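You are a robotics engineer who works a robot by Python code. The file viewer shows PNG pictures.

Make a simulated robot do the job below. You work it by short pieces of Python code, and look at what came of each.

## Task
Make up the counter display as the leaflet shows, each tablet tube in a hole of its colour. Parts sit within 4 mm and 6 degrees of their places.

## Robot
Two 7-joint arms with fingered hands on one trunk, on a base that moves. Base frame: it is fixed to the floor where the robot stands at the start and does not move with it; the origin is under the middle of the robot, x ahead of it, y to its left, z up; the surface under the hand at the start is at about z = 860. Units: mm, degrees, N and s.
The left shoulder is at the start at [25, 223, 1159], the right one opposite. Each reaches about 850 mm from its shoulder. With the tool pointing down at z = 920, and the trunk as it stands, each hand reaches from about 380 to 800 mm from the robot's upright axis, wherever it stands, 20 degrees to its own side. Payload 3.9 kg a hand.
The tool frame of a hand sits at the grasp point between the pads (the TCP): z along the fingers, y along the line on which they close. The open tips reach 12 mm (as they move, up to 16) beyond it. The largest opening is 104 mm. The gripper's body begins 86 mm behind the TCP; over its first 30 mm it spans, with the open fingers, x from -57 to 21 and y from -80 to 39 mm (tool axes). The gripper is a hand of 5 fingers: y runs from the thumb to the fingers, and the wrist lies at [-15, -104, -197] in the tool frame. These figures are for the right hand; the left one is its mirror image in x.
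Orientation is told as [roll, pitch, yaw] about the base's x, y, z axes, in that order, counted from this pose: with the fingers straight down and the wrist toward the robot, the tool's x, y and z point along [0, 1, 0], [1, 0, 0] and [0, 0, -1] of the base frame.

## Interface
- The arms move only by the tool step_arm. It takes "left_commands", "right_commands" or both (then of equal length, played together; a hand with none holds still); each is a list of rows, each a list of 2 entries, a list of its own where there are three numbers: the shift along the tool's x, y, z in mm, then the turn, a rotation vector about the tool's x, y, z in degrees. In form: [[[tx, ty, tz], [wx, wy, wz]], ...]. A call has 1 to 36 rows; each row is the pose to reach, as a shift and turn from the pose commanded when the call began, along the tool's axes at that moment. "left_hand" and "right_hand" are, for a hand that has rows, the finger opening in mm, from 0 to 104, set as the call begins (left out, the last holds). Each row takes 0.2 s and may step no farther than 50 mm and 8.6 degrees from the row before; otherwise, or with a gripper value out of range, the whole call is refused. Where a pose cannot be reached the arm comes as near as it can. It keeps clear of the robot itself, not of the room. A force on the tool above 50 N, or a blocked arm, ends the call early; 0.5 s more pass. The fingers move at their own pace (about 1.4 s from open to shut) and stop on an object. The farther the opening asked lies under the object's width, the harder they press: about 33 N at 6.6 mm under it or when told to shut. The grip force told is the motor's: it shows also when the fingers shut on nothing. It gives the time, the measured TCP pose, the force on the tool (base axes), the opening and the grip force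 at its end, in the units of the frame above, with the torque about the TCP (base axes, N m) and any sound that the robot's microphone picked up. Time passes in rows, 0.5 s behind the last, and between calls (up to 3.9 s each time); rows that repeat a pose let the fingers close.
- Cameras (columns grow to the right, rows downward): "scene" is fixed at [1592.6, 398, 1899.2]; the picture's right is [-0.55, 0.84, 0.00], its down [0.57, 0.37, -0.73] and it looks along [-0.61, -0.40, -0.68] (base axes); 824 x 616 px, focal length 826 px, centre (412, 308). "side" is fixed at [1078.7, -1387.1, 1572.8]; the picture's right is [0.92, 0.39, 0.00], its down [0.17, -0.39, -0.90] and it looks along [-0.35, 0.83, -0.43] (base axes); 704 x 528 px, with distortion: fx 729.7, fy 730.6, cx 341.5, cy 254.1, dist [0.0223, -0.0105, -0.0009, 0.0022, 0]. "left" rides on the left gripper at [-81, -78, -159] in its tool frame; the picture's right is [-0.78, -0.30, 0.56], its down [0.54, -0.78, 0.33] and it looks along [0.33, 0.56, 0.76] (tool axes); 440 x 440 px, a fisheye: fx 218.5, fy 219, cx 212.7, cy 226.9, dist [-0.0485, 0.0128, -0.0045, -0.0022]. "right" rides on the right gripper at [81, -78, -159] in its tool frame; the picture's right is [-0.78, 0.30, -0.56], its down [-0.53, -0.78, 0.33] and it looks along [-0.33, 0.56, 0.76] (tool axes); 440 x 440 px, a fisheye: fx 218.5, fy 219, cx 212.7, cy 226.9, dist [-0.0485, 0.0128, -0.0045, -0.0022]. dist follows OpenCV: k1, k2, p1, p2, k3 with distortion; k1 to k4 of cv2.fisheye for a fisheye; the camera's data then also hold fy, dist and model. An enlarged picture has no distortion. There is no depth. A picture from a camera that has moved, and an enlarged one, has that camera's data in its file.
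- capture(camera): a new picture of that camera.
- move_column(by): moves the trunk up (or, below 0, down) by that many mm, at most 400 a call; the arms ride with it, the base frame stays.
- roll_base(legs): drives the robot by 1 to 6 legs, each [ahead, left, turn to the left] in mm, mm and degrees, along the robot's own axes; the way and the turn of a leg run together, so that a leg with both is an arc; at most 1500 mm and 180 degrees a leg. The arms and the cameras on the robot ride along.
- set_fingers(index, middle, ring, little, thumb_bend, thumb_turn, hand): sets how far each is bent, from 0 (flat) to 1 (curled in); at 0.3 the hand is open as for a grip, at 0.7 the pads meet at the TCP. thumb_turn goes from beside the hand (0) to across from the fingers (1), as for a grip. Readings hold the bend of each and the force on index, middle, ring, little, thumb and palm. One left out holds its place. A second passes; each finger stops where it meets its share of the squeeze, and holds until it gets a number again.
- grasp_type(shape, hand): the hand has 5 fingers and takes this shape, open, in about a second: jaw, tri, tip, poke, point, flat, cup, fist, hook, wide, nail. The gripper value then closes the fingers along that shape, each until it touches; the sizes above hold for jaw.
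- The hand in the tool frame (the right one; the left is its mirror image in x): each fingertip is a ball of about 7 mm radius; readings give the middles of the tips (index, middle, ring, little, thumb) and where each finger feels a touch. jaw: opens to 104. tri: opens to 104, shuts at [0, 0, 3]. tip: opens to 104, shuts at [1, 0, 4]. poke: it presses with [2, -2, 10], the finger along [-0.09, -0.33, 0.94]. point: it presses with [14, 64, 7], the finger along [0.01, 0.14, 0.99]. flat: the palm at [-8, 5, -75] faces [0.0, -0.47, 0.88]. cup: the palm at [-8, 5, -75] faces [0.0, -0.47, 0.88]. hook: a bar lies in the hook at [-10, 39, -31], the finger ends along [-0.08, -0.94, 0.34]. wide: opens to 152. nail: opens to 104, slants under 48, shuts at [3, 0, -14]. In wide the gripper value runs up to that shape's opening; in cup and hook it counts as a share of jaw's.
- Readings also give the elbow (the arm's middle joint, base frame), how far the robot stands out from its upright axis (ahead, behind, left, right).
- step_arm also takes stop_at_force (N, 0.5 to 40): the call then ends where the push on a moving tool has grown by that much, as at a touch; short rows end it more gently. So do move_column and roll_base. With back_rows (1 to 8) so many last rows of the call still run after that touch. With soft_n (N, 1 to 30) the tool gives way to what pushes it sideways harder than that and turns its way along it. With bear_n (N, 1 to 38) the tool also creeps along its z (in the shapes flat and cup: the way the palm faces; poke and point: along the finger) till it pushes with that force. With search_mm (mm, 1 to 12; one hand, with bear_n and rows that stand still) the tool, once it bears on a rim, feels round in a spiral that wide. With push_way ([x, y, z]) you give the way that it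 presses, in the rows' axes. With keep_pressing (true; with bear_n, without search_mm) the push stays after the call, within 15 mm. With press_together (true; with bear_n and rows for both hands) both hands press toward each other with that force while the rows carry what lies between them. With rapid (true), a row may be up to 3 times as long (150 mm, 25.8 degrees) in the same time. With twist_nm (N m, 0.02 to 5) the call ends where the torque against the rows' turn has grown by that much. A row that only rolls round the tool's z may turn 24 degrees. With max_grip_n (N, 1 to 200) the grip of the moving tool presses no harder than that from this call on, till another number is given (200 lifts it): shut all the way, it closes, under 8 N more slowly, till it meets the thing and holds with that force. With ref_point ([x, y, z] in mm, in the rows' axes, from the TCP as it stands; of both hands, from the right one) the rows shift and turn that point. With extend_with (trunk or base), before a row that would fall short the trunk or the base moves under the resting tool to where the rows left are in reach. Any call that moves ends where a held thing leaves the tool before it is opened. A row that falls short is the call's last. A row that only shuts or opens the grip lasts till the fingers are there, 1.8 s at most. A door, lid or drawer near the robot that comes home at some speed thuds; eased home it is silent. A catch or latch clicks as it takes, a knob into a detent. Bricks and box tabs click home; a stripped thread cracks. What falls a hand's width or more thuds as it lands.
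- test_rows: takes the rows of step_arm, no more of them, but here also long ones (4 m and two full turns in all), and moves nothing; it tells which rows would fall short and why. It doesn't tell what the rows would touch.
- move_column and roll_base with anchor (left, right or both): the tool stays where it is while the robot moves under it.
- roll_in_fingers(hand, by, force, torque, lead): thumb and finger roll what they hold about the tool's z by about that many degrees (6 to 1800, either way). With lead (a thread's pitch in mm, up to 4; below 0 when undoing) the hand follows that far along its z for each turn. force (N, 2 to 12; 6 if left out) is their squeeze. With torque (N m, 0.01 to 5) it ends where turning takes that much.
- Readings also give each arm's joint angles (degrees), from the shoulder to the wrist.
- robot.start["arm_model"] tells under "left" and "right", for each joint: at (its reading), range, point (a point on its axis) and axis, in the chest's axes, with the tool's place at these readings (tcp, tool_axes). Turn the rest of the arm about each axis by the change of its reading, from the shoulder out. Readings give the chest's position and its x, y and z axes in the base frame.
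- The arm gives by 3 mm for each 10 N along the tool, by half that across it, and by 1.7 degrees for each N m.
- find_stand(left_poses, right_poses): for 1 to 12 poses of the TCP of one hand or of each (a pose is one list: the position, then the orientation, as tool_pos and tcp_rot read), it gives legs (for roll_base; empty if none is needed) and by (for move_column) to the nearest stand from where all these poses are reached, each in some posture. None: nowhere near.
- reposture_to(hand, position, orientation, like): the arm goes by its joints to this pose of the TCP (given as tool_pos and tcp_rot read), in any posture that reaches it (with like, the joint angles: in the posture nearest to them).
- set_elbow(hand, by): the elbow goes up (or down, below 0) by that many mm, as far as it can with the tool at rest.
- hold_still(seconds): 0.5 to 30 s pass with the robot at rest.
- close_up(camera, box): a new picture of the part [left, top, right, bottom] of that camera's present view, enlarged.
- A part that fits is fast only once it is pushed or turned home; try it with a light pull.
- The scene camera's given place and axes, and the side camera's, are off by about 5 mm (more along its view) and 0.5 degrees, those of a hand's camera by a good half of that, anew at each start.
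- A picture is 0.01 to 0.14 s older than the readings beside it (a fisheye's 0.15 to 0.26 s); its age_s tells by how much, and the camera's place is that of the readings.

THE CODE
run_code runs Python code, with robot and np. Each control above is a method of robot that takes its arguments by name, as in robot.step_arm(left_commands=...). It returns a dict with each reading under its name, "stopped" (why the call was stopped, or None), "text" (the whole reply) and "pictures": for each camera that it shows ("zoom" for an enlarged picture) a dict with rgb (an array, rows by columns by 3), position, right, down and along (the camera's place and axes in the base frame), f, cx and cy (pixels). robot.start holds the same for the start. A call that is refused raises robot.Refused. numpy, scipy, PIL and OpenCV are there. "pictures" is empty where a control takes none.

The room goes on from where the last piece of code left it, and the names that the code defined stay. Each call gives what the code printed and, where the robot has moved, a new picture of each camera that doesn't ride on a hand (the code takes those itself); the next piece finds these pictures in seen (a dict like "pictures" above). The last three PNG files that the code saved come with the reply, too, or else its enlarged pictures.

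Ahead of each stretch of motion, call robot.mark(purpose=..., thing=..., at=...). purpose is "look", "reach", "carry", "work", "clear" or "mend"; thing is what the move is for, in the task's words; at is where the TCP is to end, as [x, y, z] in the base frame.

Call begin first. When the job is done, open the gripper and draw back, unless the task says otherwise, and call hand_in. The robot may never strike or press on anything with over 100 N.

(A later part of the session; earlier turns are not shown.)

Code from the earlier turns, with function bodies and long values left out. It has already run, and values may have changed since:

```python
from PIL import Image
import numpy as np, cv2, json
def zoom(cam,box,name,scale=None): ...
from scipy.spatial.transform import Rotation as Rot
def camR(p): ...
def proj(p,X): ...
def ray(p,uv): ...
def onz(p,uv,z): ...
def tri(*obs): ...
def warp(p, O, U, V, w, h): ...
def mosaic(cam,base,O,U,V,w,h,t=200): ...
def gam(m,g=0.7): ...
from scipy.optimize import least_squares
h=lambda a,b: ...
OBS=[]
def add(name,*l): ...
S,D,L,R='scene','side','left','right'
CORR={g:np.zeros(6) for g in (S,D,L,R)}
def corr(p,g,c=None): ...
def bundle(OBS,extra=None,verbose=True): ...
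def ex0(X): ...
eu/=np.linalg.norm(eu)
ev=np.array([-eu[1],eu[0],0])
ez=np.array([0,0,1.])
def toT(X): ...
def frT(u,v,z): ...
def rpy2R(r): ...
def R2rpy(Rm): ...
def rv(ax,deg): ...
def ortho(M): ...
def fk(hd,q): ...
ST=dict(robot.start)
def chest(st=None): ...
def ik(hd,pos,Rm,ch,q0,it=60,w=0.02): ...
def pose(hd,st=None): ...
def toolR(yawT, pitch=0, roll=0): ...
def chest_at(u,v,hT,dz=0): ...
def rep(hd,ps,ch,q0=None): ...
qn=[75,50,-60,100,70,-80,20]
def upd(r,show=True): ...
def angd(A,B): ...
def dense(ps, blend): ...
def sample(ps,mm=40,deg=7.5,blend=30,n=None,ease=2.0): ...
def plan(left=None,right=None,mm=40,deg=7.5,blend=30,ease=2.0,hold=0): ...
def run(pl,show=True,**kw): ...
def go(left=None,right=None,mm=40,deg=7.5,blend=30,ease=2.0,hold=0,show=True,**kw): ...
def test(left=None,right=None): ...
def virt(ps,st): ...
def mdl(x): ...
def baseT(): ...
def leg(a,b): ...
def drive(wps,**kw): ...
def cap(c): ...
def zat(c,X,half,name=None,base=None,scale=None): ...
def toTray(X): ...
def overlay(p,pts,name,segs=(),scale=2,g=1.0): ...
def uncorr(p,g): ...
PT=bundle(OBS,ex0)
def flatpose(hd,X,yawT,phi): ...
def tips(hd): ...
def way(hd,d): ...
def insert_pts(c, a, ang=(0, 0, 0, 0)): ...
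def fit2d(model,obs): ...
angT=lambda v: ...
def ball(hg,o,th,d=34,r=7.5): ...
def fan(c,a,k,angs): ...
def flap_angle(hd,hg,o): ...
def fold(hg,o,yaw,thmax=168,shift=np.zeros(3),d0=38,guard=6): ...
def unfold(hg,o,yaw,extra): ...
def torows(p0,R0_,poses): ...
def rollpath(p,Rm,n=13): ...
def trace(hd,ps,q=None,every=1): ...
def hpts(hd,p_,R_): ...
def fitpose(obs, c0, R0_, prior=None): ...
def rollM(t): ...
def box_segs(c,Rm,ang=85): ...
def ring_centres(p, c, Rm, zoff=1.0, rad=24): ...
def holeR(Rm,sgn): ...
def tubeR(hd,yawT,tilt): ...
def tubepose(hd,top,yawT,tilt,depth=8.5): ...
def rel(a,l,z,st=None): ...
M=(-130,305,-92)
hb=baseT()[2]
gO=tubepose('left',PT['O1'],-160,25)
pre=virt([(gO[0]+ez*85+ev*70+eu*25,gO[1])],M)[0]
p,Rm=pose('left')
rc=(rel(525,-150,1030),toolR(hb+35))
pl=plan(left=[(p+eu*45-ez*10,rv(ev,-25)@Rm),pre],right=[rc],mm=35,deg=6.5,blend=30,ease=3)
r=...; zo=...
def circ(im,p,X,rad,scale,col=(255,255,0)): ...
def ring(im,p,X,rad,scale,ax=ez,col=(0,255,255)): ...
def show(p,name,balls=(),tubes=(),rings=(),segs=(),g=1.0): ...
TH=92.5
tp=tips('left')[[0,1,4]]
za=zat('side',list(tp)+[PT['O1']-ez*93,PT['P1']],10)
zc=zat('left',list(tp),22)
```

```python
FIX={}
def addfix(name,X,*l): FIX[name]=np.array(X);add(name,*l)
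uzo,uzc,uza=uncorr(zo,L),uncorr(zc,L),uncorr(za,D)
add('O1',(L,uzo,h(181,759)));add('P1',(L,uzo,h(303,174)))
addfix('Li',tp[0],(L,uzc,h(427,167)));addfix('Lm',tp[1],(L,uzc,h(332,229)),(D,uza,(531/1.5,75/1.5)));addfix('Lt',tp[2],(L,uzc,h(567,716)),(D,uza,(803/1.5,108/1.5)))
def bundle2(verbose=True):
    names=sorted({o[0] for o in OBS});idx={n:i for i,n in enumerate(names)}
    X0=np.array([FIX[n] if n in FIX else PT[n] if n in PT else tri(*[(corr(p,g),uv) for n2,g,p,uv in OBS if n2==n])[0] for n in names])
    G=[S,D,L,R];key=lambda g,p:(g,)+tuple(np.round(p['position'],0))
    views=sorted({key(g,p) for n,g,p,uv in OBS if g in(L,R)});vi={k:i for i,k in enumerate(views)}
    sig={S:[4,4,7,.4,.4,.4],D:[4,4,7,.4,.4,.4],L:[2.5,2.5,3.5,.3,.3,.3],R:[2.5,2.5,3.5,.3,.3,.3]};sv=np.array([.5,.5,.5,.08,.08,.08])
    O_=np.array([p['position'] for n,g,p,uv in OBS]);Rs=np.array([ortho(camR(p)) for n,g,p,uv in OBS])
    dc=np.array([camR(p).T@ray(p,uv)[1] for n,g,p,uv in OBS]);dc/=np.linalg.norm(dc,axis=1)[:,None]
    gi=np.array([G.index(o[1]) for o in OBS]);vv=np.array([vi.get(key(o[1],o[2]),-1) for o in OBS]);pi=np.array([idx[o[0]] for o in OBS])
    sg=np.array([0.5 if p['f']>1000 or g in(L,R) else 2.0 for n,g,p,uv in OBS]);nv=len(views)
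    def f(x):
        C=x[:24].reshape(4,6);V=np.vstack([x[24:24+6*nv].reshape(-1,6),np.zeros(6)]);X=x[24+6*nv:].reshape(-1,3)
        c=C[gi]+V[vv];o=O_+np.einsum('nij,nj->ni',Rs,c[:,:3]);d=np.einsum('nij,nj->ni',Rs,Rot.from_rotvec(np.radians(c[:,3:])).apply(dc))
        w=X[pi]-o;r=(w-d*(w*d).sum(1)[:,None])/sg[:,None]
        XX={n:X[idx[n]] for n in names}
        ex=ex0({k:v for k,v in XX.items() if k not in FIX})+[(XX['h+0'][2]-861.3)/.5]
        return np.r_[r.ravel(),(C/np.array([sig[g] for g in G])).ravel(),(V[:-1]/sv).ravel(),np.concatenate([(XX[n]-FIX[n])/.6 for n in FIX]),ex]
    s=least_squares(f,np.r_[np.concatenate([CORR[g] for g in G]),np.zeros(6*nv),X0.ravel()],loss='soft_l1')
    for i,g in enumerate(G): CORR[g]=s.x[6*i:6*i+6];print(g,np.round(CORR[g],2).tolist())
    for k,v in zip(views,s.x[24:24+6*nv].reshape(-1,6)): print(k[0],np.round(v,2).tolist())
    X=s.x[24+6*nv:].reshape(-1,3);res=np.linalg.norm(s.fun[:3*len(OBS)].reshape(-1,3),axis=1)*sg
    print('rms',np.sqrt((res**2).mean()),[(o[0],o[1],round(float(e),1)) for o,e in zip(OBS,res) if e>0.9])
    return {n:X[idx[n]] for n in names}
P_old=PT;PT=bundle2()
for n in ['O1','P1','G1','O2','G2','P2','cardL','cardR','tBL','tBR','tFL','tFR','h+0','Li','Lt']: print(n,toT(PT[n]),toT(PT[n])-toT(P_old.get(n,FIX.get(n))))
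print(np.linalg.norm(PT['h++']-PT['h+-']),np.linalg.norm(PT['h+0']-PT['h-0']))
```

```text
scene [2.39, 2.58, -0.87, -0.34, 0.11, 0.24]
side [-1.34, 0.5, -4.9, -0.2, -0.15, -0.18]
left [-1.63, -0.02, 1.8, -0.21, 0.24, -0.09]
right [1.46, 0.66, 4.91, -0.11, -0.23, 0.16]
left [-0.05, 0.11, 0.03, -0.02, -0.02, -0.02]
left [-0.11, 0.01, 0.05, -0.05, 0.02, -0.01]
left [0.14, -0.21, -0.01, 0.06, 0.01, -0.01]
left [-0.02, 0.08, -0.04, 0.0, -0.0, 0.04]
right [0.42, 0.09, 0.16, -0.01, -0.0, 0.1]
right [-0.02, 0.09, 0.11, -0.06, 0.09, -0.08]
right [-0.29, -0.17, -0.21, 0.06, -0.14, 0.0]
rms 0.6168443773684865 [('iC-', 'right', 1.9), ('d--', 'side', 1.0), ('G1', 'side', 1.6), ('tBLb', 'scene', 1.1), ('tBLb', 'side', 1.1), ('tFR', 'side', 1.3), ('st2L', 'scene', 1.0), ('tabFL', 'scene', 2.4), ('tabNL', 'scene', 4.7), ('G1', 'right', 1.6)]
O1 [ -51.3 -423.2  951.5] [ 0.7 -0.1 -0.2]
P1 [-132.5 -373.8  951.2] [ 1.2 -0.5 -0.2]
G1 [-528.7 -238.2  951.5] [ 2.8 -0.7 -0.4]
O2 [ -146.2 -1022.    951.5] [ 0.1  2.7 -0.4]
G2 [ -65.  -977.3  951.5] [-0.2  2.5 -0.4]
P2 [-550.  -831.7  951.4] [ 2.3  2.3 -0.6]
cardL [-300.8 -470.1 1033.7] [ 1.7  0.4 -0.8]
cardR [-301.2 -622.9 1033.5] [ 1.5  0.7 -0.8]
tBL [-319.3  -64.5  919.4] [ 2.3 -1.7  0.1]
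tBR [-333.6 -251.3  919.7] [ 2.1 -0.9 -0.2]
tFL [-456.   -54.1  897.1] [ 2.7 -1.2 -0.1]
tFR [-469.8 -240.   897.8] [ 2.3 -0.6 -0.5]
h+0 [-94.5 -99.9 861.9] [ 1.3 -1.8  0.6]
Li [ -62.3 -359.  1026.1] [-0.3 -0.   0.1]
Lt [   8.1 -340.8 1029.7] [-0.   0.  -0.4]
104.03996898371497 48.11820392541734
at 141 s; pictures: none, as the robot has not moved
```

```python
ZT=860.0;TH=91.5
def show(p,name,balls=(),tubes=(),rings=(),segs=(),g=1.0):
    sc=2 if p['rgb'].shape[1]<500 else 1.25
    im=cv2.resize(gam(p['rgb'],g),None,fx=sc,fy=sc,interpolation=cv2.INTER_CUBIC)
    for X in balls: circ(im,p,X,7,sc)
    for X,ax in tubes: ring(im,p,X,15.5,sc,ax);ring(im,p,X-ax*13.5,15.5,sc,ax);ring(im,p,X-ax*TH,14.4,sc,ax)
    for X,rad in rings: ring(im,p,X,rad,sc,ez,(255,0,255))
    for a,b in segs: cv2.polylines(im,[(proj(p,np.linspace(a,b,8))*sc*16).round().astype(np.int32)],False,(255,255,0),1,cv2.LINE_AA,4)
    Image.fromarray(im).save(name+'.png')
gO=tubepose('left',PT['O1'],-160,25,9.5)
r=go(left=[(gO[0]+ez*38,gO[1]),(gO[0]+ez*16,gO[1])],mm=25,blend=15,show=False)
r=go(left=[gO],mm=8)
tp=tips('left')[[0,1,4]];print([gO[1].T@(t-PT['O1']) for t in tp],[t[2]-PT['O1'][2] for t in tp],pose('left')[0]-gO[0])
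za=zat('side',list(tp)+[PT['O1']-ez*93,PT['P1']],22);show(za,'a',tp,[(PT['O1'],ez),(PT['P1'],ez)])
zc=zat('left',list(tp)+[PT['O1']-ez*93],22);show(zc,'c',tp,[(PT['O1'],ez),(PT['P1'],ez)],g=.8)
```

```text
t=144.3 stopped=None
 l T[ -53.6 -420.4  944.4] rot[  24.9    0.  -174.4] F[0.5 0.1 0.3] w=55.5 g=0.0 q=[80, 14, -63, 46, 75, -55, -53]
 r T[-299.  -216.1 1029.7] rot[  0.1   0.1 -71.6] F[ 0.5 -0.3  0.1] w=79.9 g=5.1 q=[91, 48, -75, 102, 79, -68, 20] 
 
[array([-14. ,  37.2,   9.1]), array([ 2.5, 36.7,  8.2]), array([ -6. , -34.9,   8.1])] [np.float64(-14.141677611135833), np.float64(-6.378247077709943), np.float64(-9.872844328660108)] [-1.4  1.8 -0.7]
at 144 s; pictures: scene, side, a.png, c.png
```

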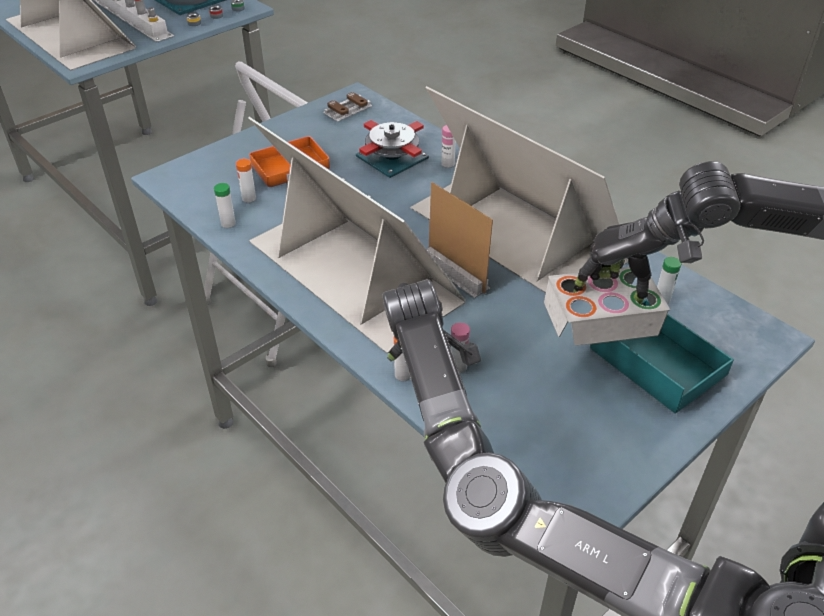

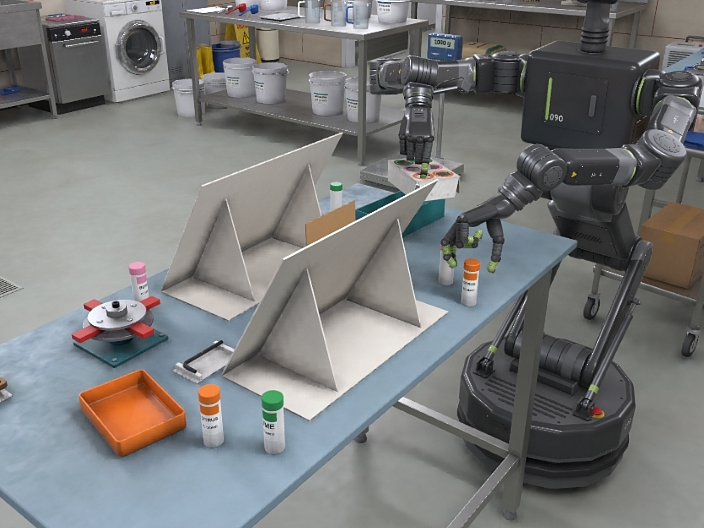

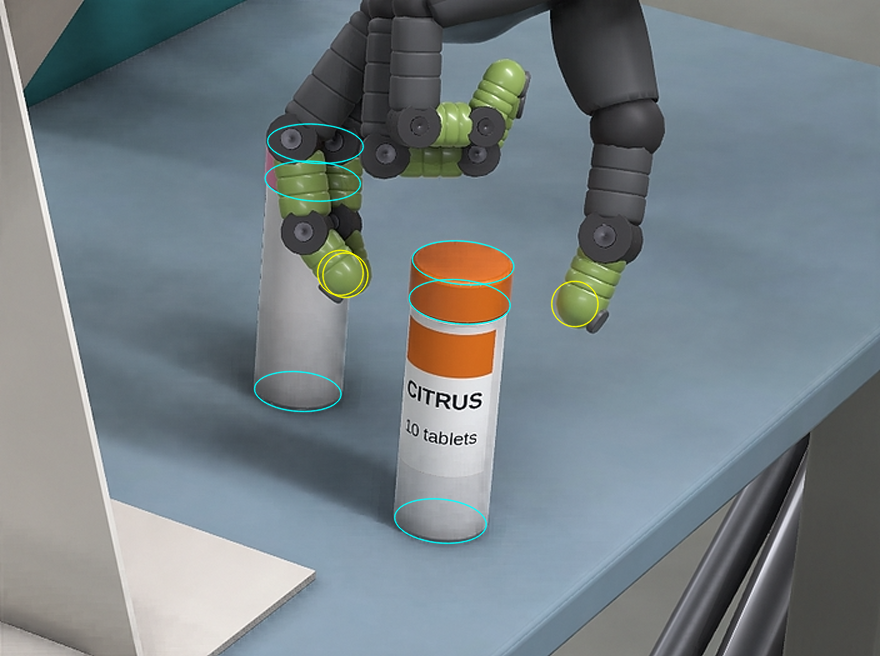

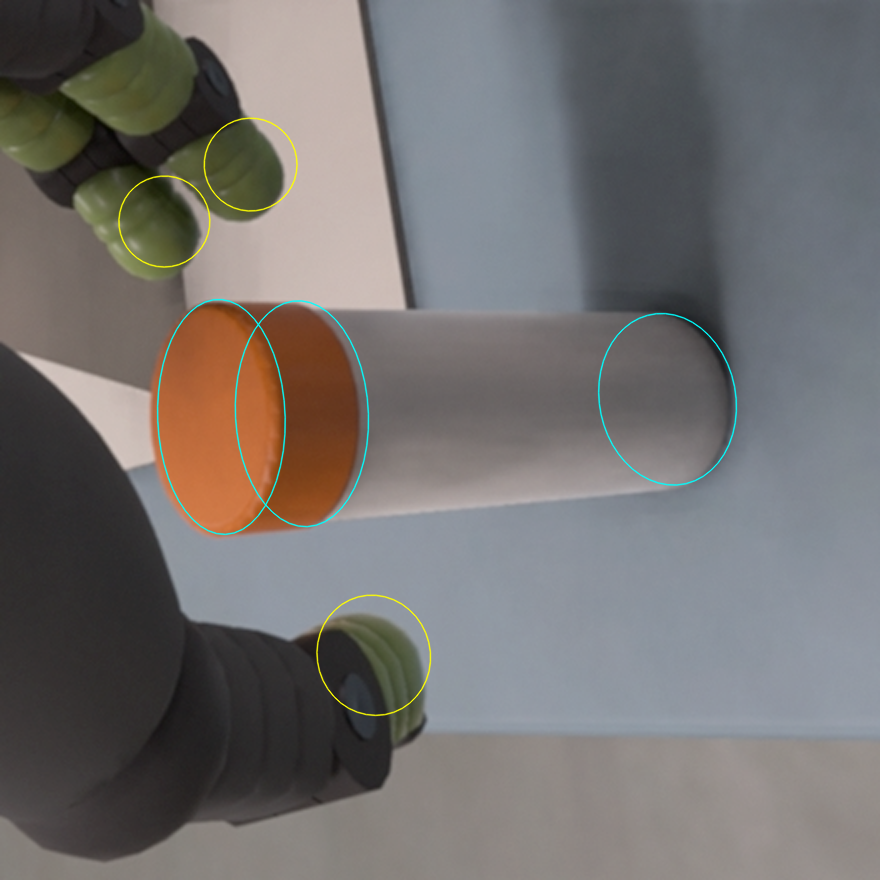

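```python
r=run({'left':[gO]*7},left_hand=10,max_grip_n=7)
print(ST['left_fingertips'],ST['left_finger forces'],ST.get('left_touch'),ST['right_finger forces'],pose('left')[0]-gO[0])
tp=tips('left')[[0,1,4]]
za=zat('side',list(tp)+[PT['O1']-ez*93,PT['P1']],22);show(za,'a',tp,[(PT['O1'],ez),(PT['P1'],ez)])
zc=zat('left',list(tp)+[PT['O1']-ez*93],22);show(zc,'c',tp,[(PT['O1'],ez),(PT['P1'],ez)],g=.8)
```

```text
t=146.1 stopped=None
 l T[ -50.3 -422.4  944.6] rot[  24.9    0.  -175. ] F[ 0.1 -0.4 -0.8] w=24.8 g=6.6 q=[80, 14, -63, 45, 76, -55, -54]
 r T[-299.  -216.2 1029.7] rot[  0.1   0.1 -71.6] F[ 0.  -0.5 -0.8] w=79.9 g=5.1 q=[91, 48, -75, 102, 79, -68, 20] 
 
[[-8.7, 19.7, 3.9], [8.5, 17.6, 3.9], [24.9, -7.0, -61.8], [35.3, -8.2, -68.0], [-0.1, -20.4, 3.3]] [3.4, 3.5, 0.1, 0.1, 6.4, 0.0] [[-6.9, 13.6, 4.4], [6.0, 14.5, 3.0], None, None, [-1.0, -16.3, 3.3]] [4.0, 0.0, 0.0, 0.0, 4.0, 0.0] [ 1.3 -1.  -0.5]
at 146 s; pictures: scene, side, a.png, c.png
```

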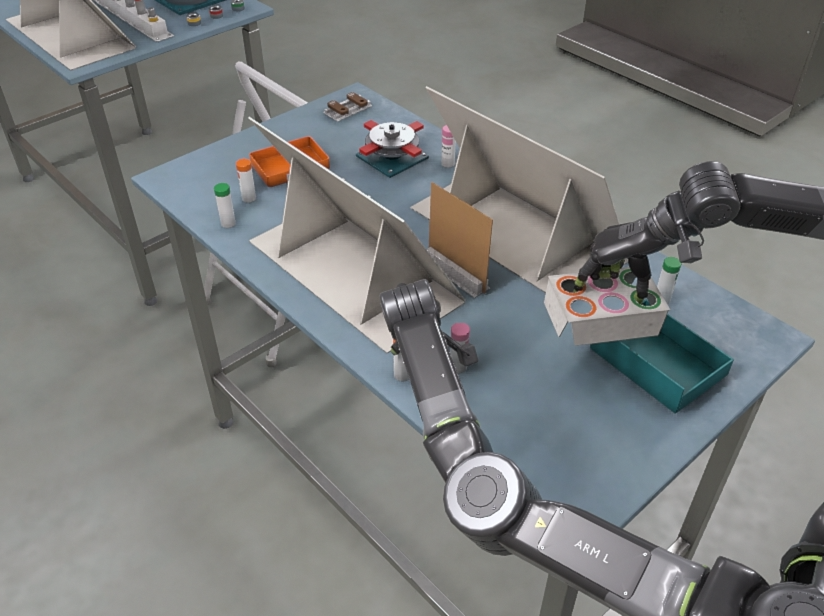

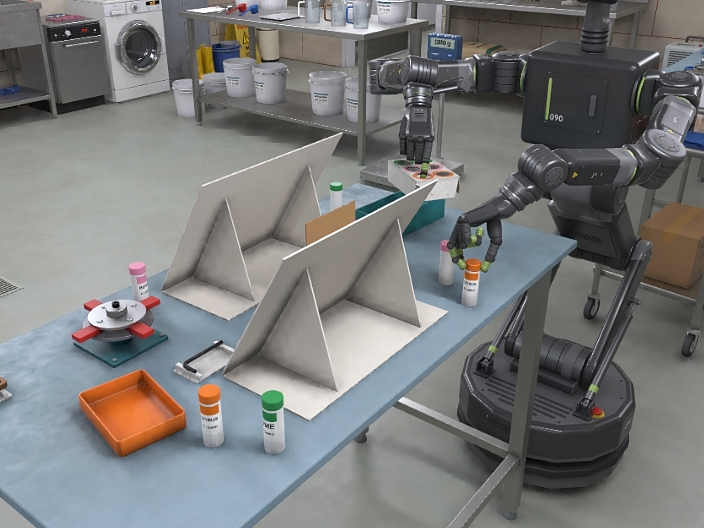

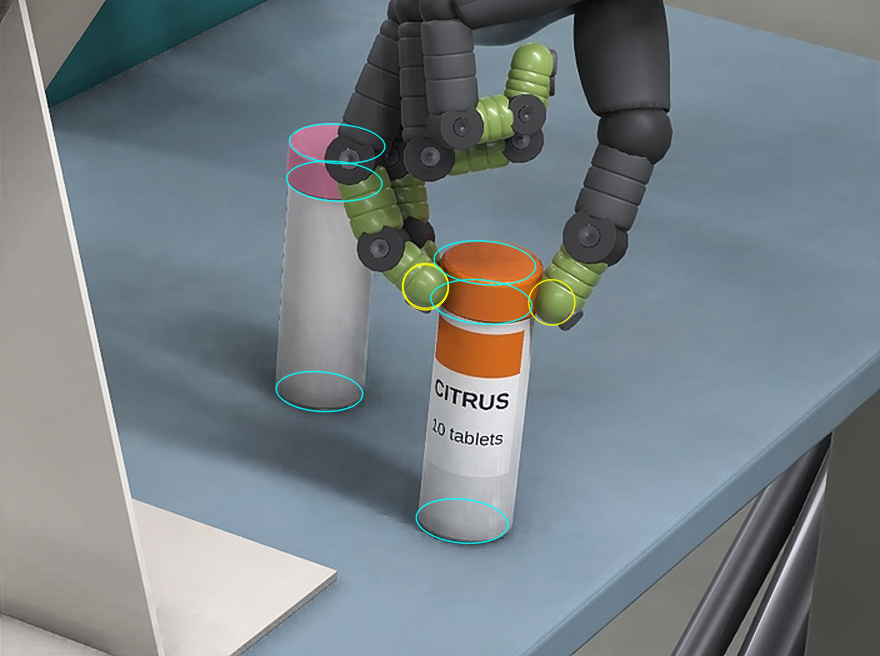

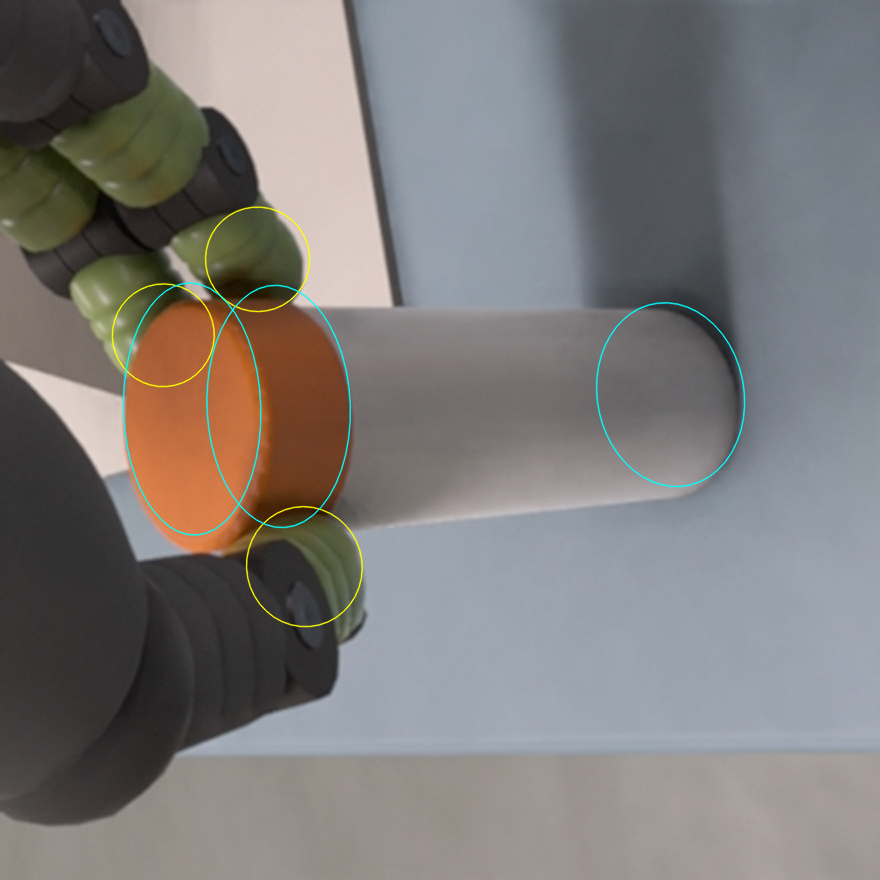

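```python
def tray_frame():
    tl=PT['tBL']-PT['tBR']+PT['tFL']-PT['tFR'];tl[2]=0;tl/=np.linalg.norm(tl);tb=np.cross(tl,ez)
    tc=(PT['tBL']+PT['tBR']+PT['tFL']+PT['tFR'])/4;tc[2]=ZT;return tc,tl,tb
tc,tl,tb=tray_frame();yT=angT(tb);print(toT(tc),yT)
hole=lambda i,j:tc+tb*(-5.5+24*j)+tl*52*i
cardc=(PT['cardL']+PT['cardR'])/2
def panel_dist(X):
    t=toT(X);a=np.array([-572,870.]);b=np.array([-428,1128.]);q=t[[0,2]];s=np.clip((q-a)@(b-a)/((b-a)@(b-a)),0,1)
    dv=max(0,t[1]+353,-768-t[1]);return np.hypot(np.linalg.norm(q-a-s*(b-a)),dv)
def rep(hd,ps,ch,q0=qn):
    for n,(p,Rm) in ps:
        q,e,a,pts=ik(hd,p,Rm,ch,q0)
        fa=min(panel_dist(x) for x in np.vstack([np.linspace(pts[3],pts[5],8),np.linspace(pts[5],p,6)]))
        print('  ',hd[0],n,q.round(0),'err %.0f %.0f'%(e,a),'elbow',toT(pts[3]).round(0),'arm-panel %.0f'%fa)
for st,dz in [((-870,-300,-3),0),((-890,-320,0),0)]:
    ch=chest_at(*st,dz);print(st)
    rep('right',[('insert',(hole(0,0)+ez*48,toolR(60.8))),('card',(cardc-ez*18,toolR(0))),('cardup',(cardc+ez*20,toolR(0))),('slot',(tc+tb*63+ez*160,toolR(yT))),('P2',tubepose('right',PT['P2'],60,25)),('G1',tubepose('right',PT['G1'],110,25)),('Pf',tubepose('right',hole(0,-1)+ez*95,86,25))],ch)
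    rep('left',[('Ob',tubepose('left',hole(1,1)+ez*95,-105,25)),('Gb',tubepose('left',hole(-1,1)+ez*95,-105,25)),('P1',tubepose('left',PT['P1'],-80,40)),('P1b',tubepose('left',PT['P1'],-70,25)),('G1',tubepose('left',PT['G1'],-110,25))],ch)
```

```text
[-394.7 -152.5  860. ] -4.316643253456812
(-870, -300, -3)
   r insert [ 76.   2. -77.  82.  63. -63.  14.] err 0 0 elbow [-542. -532. 1065.] arm-panel 28
   r card [ 86.  45. -70.  95.  60. -79.  44.] err 0 0 elbow [-625. -755. 1134.] arm-panel 63
   r cardup [ 91.  45. -71.  93.  64. -81.  43.] err 0 0 elbow [-621. -753. 1158.] arm-panel 78
   r slot [ 99. -13. -87.  64.  58. -87.  78.] err 0 0 elbow [-539. -449. 1192.] arm-panel 104
   r P2 [ 81. 109. -87. 106. 125. -49. -90.] err 0 0 elbow [-959. -835. 1178.] arm-panel 66
   r G1 [ 73.  24. -75. 122.  69. -62. -26.] err 0 0 elbow [-573. -654. 1056.] arm-panel 81
   r Pf [ 80.   4. -80.  97.  55. -63.  -4.] err 0 0 elbow [-537. -547. 1086.] arm-panel 71
   l Ob [ 61.  59. -52. 101. 103. -68. -77.] err 0 0 elbow [-658.  186. 1073.] arm-panel 285
   l Gb [ 67.  48. -60. 106.  92. -63. -61.] err 0 0 elbow [-608.  142. 1065.] arm-panel 195
   l P1 [ 81.  -0. -70.  39.  67. -41. -55.] err 0 0 elbow [-512. -115. 1098.] arm-panel 147
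   l P1b [ 90. -17. -63.   3.  81. -47. -66.] err 21 3 elbow [-532. -210. 1150.] arm-panel 102
   l G1 [ 64.  55. -64. 135.  82. -59. -40.] err 0 0 elbow [-639.  170. 1068.] arm-panel 115
(-890, -320, 0)
   r insert [ 76.   1. -76.  76.  63. -62.  12.] err 0 0 elbow [-549. -530. 1068.] arm-panel 30
   r card [ 86.  45. -70.  93.  59. -79.  46.] err 0 0 elbow [-620. -761. 1135.] arm-panel 63
   r cardup [ 92.  44. -71.  91.  63. -81.  45.] err 0 0 elbow [-617. -758. 1159.] arm-panel 78
   r slot [ 98. -14. -85.  56.  56. -86.  75.] err 0 0 elbow [-554. -443. 1186.] arm-panel 108
   r P2 [ 81. 111. -87. 109. 122. -46. -85.] err 0 0 elbow [-962. -856. 1180.] arm-panel 66
   r G1 [ 73.  23. -75. 119.  69. -62. -26.] err 0 0 elbow [-572. -655. 1058.] arm-panel 81
   r Pf [ 80.   4. -79.  92.  55. -62.  -5.] err 0 0 elbow [-544. -546. 1088.] arm-panel 74
   l Ob [ 64.  53. -53.  92. 104. -72. -83.] err 0 0 elbow [-675.  156. 1068.] arm-panel 285
   l Gb [ 68.  44. -59.  98.  95. -66. -68.] err 0 0 elbow [-635.  117. 1063.] arm-panel 195
   l P1 [ 86. -14. -61.  10.  80. -39. -82.] err 0 0 elbow [-552. -192. 1127.] arm-panel 112
   l P1b [ 88. -17. -66.   3.  84. -47. -67.] err 41 1 elbow [-558. -211. 1139.] arm-panel 99
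   l G1 [ 64.  54. -63. 129.  87. -60. -49.] err 0 0 elbow [-677.  156. 1066.] arm-panel 115
at 146 s; pictures: none, as the robot has not moved
```

```python
p,Rm=pose('left');hb=baseT()[2]
lc=(rel(480,215,1055),rv(ez,-12)@Rm);rc=(rel(540,-75,1030),toolR(hb+55))
pl=plan(left=[(p+ez*50+ev*8,Rm),lc],right=[rc],mm=30,deg=6,blend=25,ease=3)
t=test(**pl)
if 'every row is in reach' in t:
    robot.mark(purpose='carry',thing='orange tablet tube',at=lc[0].tolist())
    r=run(pl);print(ST['left_finger forces'],ST['right_finger forces'])
    if not r['stopped'] and ST['left_finger forces'][4]>3:
        N1=(-955,-85,-2)
        robot.mark(purpose='carry',thing='folded insert to the tray',at=(hole(0,0)+ez*48).tolist())
        r=drive([(-560,370,-80),N1]);print(ST['left_finger forces'],ST['right_finger forces'])
```

```text
every row is in reach
left fingertips at the last pose, as now bent (base frame): [[975.0, 87.0, 1048.0], [975.0, 72.0, 1055.0], [1001.0, 82.0, 1122.0], [1001.0, 74.0, 1132.0], [1014.0, 75.0, 1052.0]]
right fingertips at the last pose, as now bent (base frame): [[729.0, 66.0, 1026.0], [691.0, 99.0, 1088.0], [677.0, 91.0, 1095.0], [667.0, 84.0, 1100.0], [672.0, 137.0, 1028.0]]
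t=150.0 stopped=None
 l T[  71.9 -180.7 1055.6] rot[ 25.2   0.  173.1] F[-0.7  0.1 -0.6] w=24.4 g=6.7 q=[77, 61, -54, 112, 92, -70, -40]
 r T[-218.9 -231.9 1030.1] rot[ -0.1   0.  -51.5] F[ 1.  -0.1  0.6] w=79.9 g=4.9 q=[90, 35, -73, 90, 88, -68, 0] 
 
[3.2, 2.5, 0.0, 0.1, 5.9, 0.1] [4.0, 0.1, 0.0, 0.1, 4.0, 0.1]
legs [[-95.2, -428.0, 11.9], [0.4, -651.7, 78.0]]
t=155.8 stopped=None
 l T[-469.1  113.3 1057.1] rot[ 25.3   0.1 -97.4] F[ 0.   0.2 -0.8] w=23.5 g=7.2 q=[76, 61, -54, 112, 92, -70, -40]
 r T[-421.5 -178.9 1031.5] rot[ 0.  -0.3 37.8] F[ 0.  -0.3 -1.2] w=79.9 g=4.9 q=[90, 35, -73, 90, 88, -68, 0] 
 
base [-960.7  -78.5   -2.3] want (-955, -85, -2) [604.0, 381.0, 578.0, 472.0]
[3.9, 3.2, 0.0, 0.1, 6.5, 0.0] [4.0, 0.0, 0.0, 0.1, 3.8, 0.0]
at 156 s; pictures: scene, side
```

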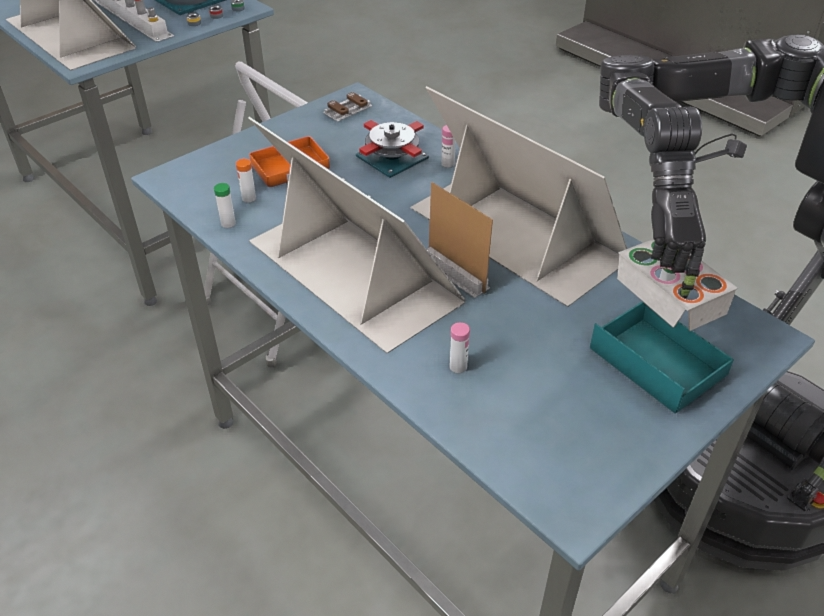

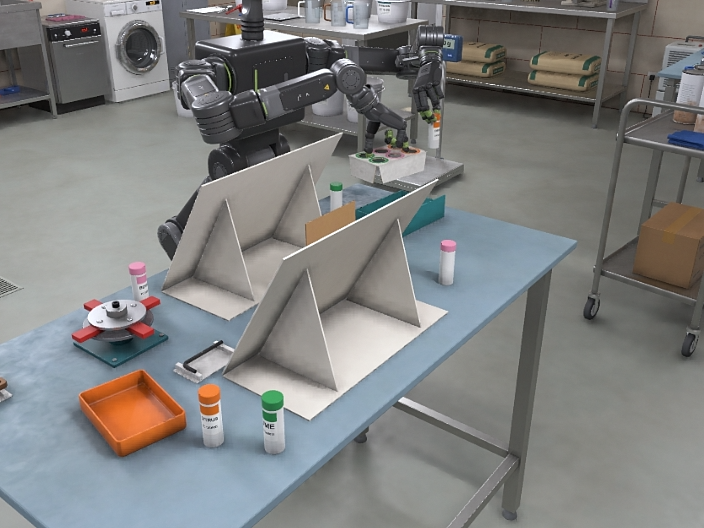

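```python
p,Rm=pose('right')
# nominal pose from the grip: tool y along the diagonal, model x toward green
cI=p+Rm[:,2]*-4+Rm[:,1]*2
Rnom=Rm@holeR(np.eye(3),-1).T
pts,segs=box_segs(cI,Rnom);box=[s[0] for s in segs]
zs=zat('scene',box,5);za=zat('side',box,5);zd=zat('right',pts,20)
overlay(zs,pts,'b',segs,1);overlay(za,pts,'a',segs,1);overlay(zd,pts,'d',segs,2)
```

```text
at 156 s; pictures: b.png, a.png, d.png
```

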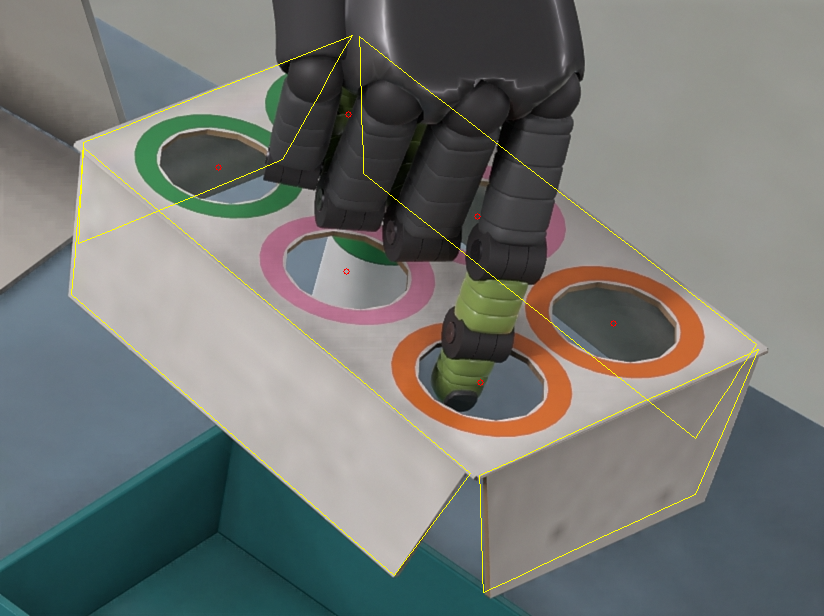

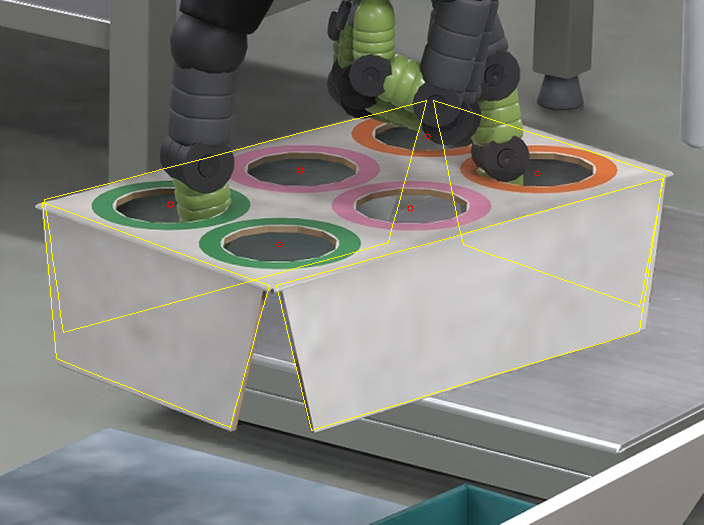

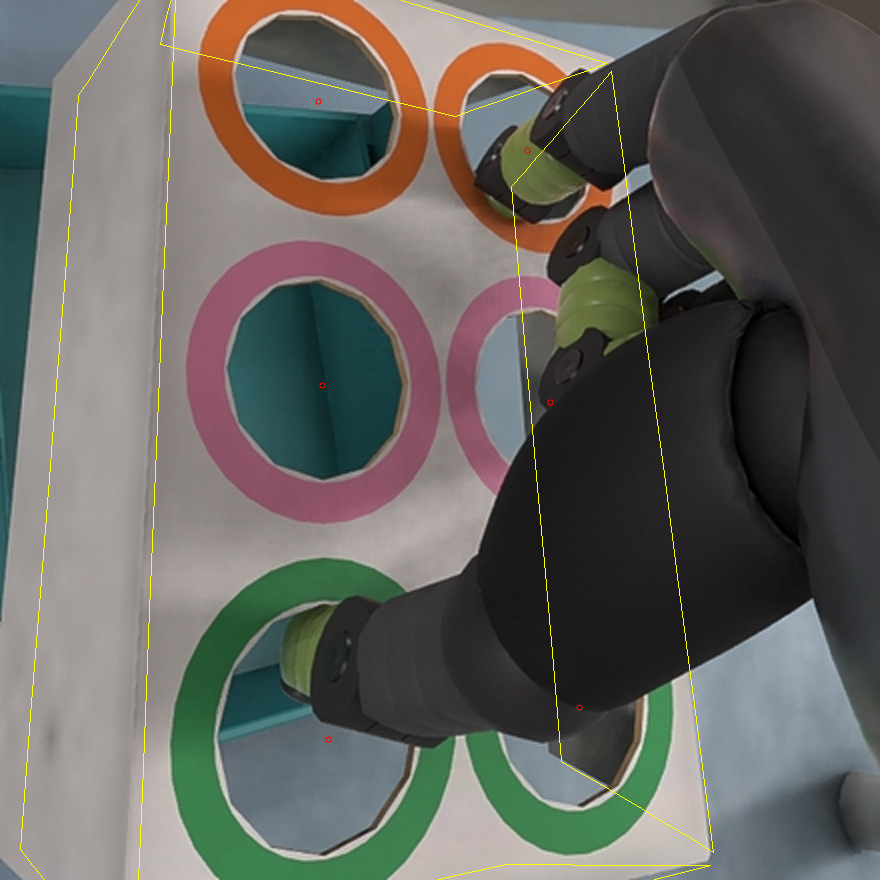

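```python
hole=lambda i,j:tc+tb*(-3.8+24*j)+tl*52*i
ob=[(zs,(m[0],m[1],1),uv) for m,uv in[((52,24),(218,165)),((0,24),(347,269)),((-52,24),(481,379)),((-52,-24),(615,321))]]
ob+=[(za,(m[0],m[1],1),uv) for m,uv in[((52,-24),(171,204)),((52,24),(279,243)),((0,-24),(301,169)),((0,24),(411,205)),((-52,24),(538,170)),((-52,-24),(427,134))]]
cI,RI,e=fitpose(ob,cI,Rnom);print(toT(cI),angT(RI[:,0]),RI[2]*57.3,e)
p,Rm=pose('right');HO=(RI.T@(p-cI),RI.T@Rm)
Rgoal=np.stack([-tl,tb,ez],1)
def ins_at(z): return hole(0,0)+ez*z+Rgoal@HO[0],Rgoal@HO[1]
robot.mark(purpose='carry',thing='folded insert into the tray',at=ins_at(48)[0].tolist())
r=go(right=[ins_at(135),ins_at(108)],mm=20,blend=12)
print(pose('right')[0]-ins_at(108)[0],ST['right_elbow'],toT(ST['right_elbow']))
pts,segs=box_segs(hole(0,0)+ez*108,Rgoal)
def tray_segs(tc,tl,tb):
    P_=lambda x,y,z:tc+tb*x+tl*y+ez*z
    s=[(P_(68,93.3,59.6),P_(68,-93.3,59.6)),(P_(-68,93.3,37.7),P_(-68,-93.3,37.7)),(P_(68,93.3,0),P_(68,-93.3,0)),(P_(68,93.3,0),P_(-68,93.3,0))]
    for y in(93.3,-93.3): s+=[(P_(-68,y,37.7),P_(68,y,37.7)),(P_(68,y,0),P_(68,y,59.6))]
    return s
ts=tray_segs(tc,tl,tb);box=[s[0] for s in segs+ts]
zs=zat('scene',box,5);zd=zat('left',box,5)
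overlay(zs,pts,'b',segs+ts,1);overlay(zd,pts,'d',segs+ts,2)
```

```text
[-420.2 -177.2 1035.1] -102.77712487980753 [-0.6  0.6 57.3] [0.3 0.2 0.  0.4 0.2 0.3 0.2 0.1 0.2 0. ]
t=157.4 stopped=None
 l T[-469.4  115.  1055.4] rot[ 25.3   0.  -97.5] F[-1.1 -0.4 -0.2] w=23.5 g=6.8 q=[76, 61, -54, 112, 93, -70, -40]
 r T[-400.2 -152.2  962.8] rot[ 0.2  0.8 46. ] F[ 0.8  0.4 -0.2] w=79.9 g=4.8 q=[83, 28, -74, 80, 89, -64, -15] 
 
[-0.1  2.  -1.7] [219.5, -2.6, 1115.8] [-657.1 -454.6 1115.8]
at 157 s; pictures: scene, side, b.png, d.png
```

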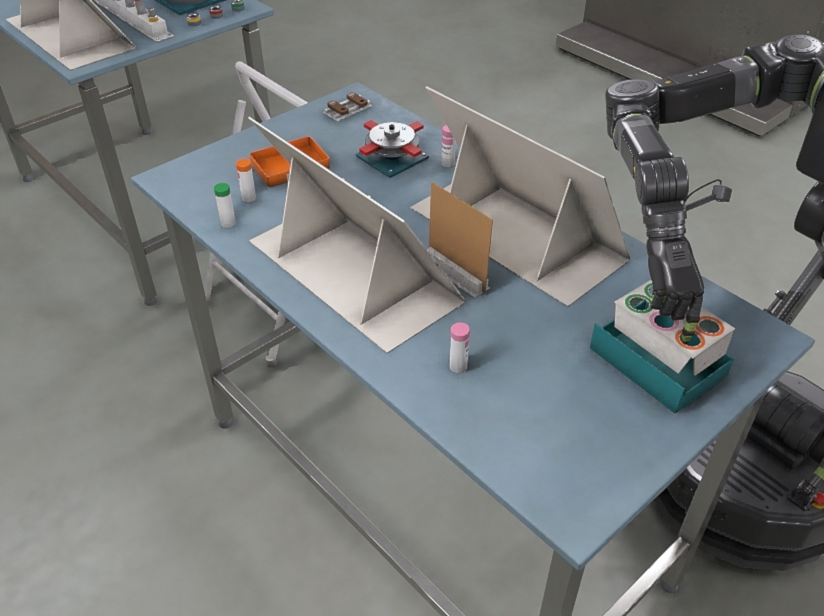

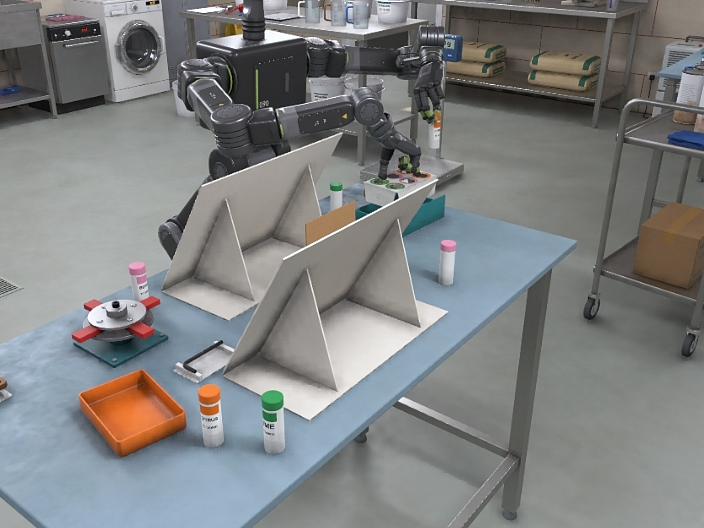

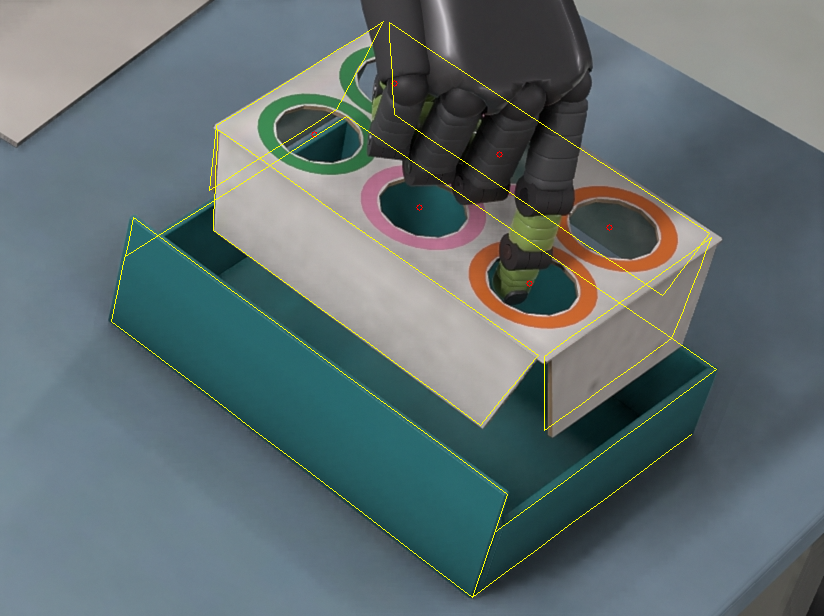

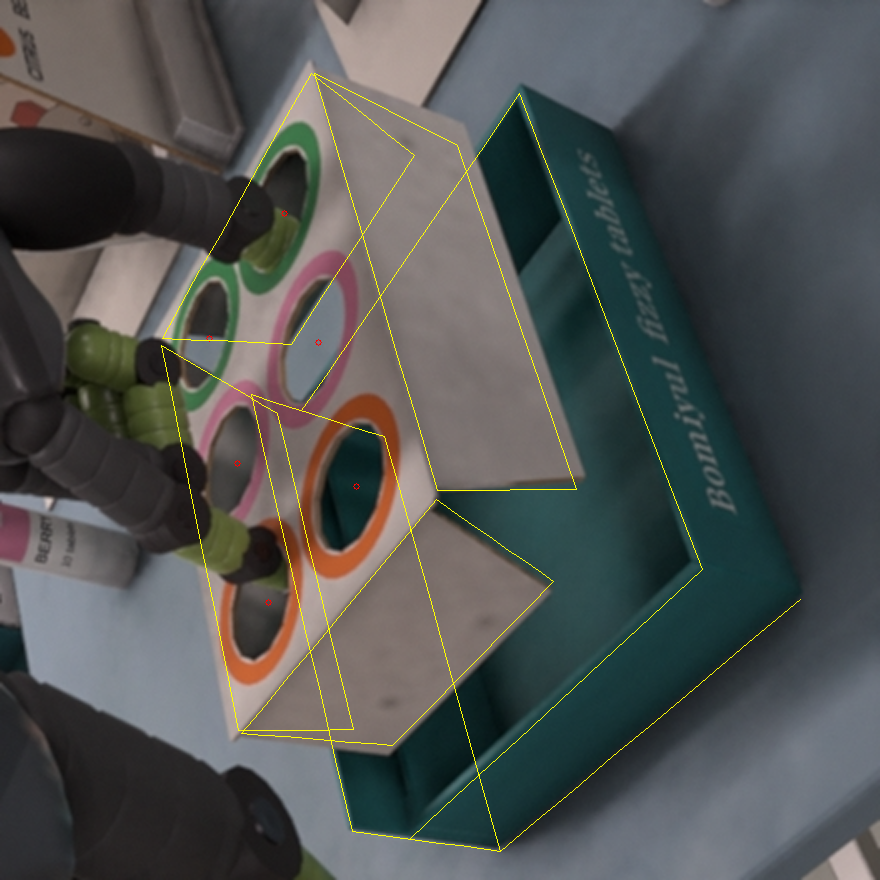

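```python
r=go(right=[ins_at(45)],mm=5,ease=1,hold=2,stop_at_force=3)
p,Rm=pose('right');print(p-ins_at(47)[0],ST['right_finger forces'],ST.get('right_mean force'),ST.get('right_touch'),toT(ST['right_elbow']))
pts,segs=box_segs(hole(0,0)+ez*47,Rgoal,89)
box=[s[0] for s in segs+ts]
zs=zat('scene',box,5);zd=zat('left',box,5)
overlay(zs,pts,'b',segs[3::4]+ts,1);overlay(zd,pts,'d',segs[3::4]+ts,2)
```

```text
t=160.6 stopped=None
 l T[-469.3  115.  1055.3] rot[ 25.3   0.  -97.5] F[ 0.7 -0.3 -0.3] w=23.6 g=7.2 q=[76, 61, -54, 112, 92, -70, -40]
 r T[-398.3 -153.3  902.5] rot[ 0.2  0.4 46.5] F[-0.2 -0.2  0. ] w=79.6 g=4.8 q=[78, 28, -76, 79, 86, -59, -18] 
 
[ 1.4  0.4 -1. ] [4.0, 0.0, 0.1, 0.0, 3.8, 0.0] [0.45, -0.31, 0.47] [[1.0, 42.9, -5.8], None, None, None, [0.3, -38.6, -3.3]] [-662.7 -451.4 1084.8]
at 161 s; pictures: scene, side, b.png, d.png
```

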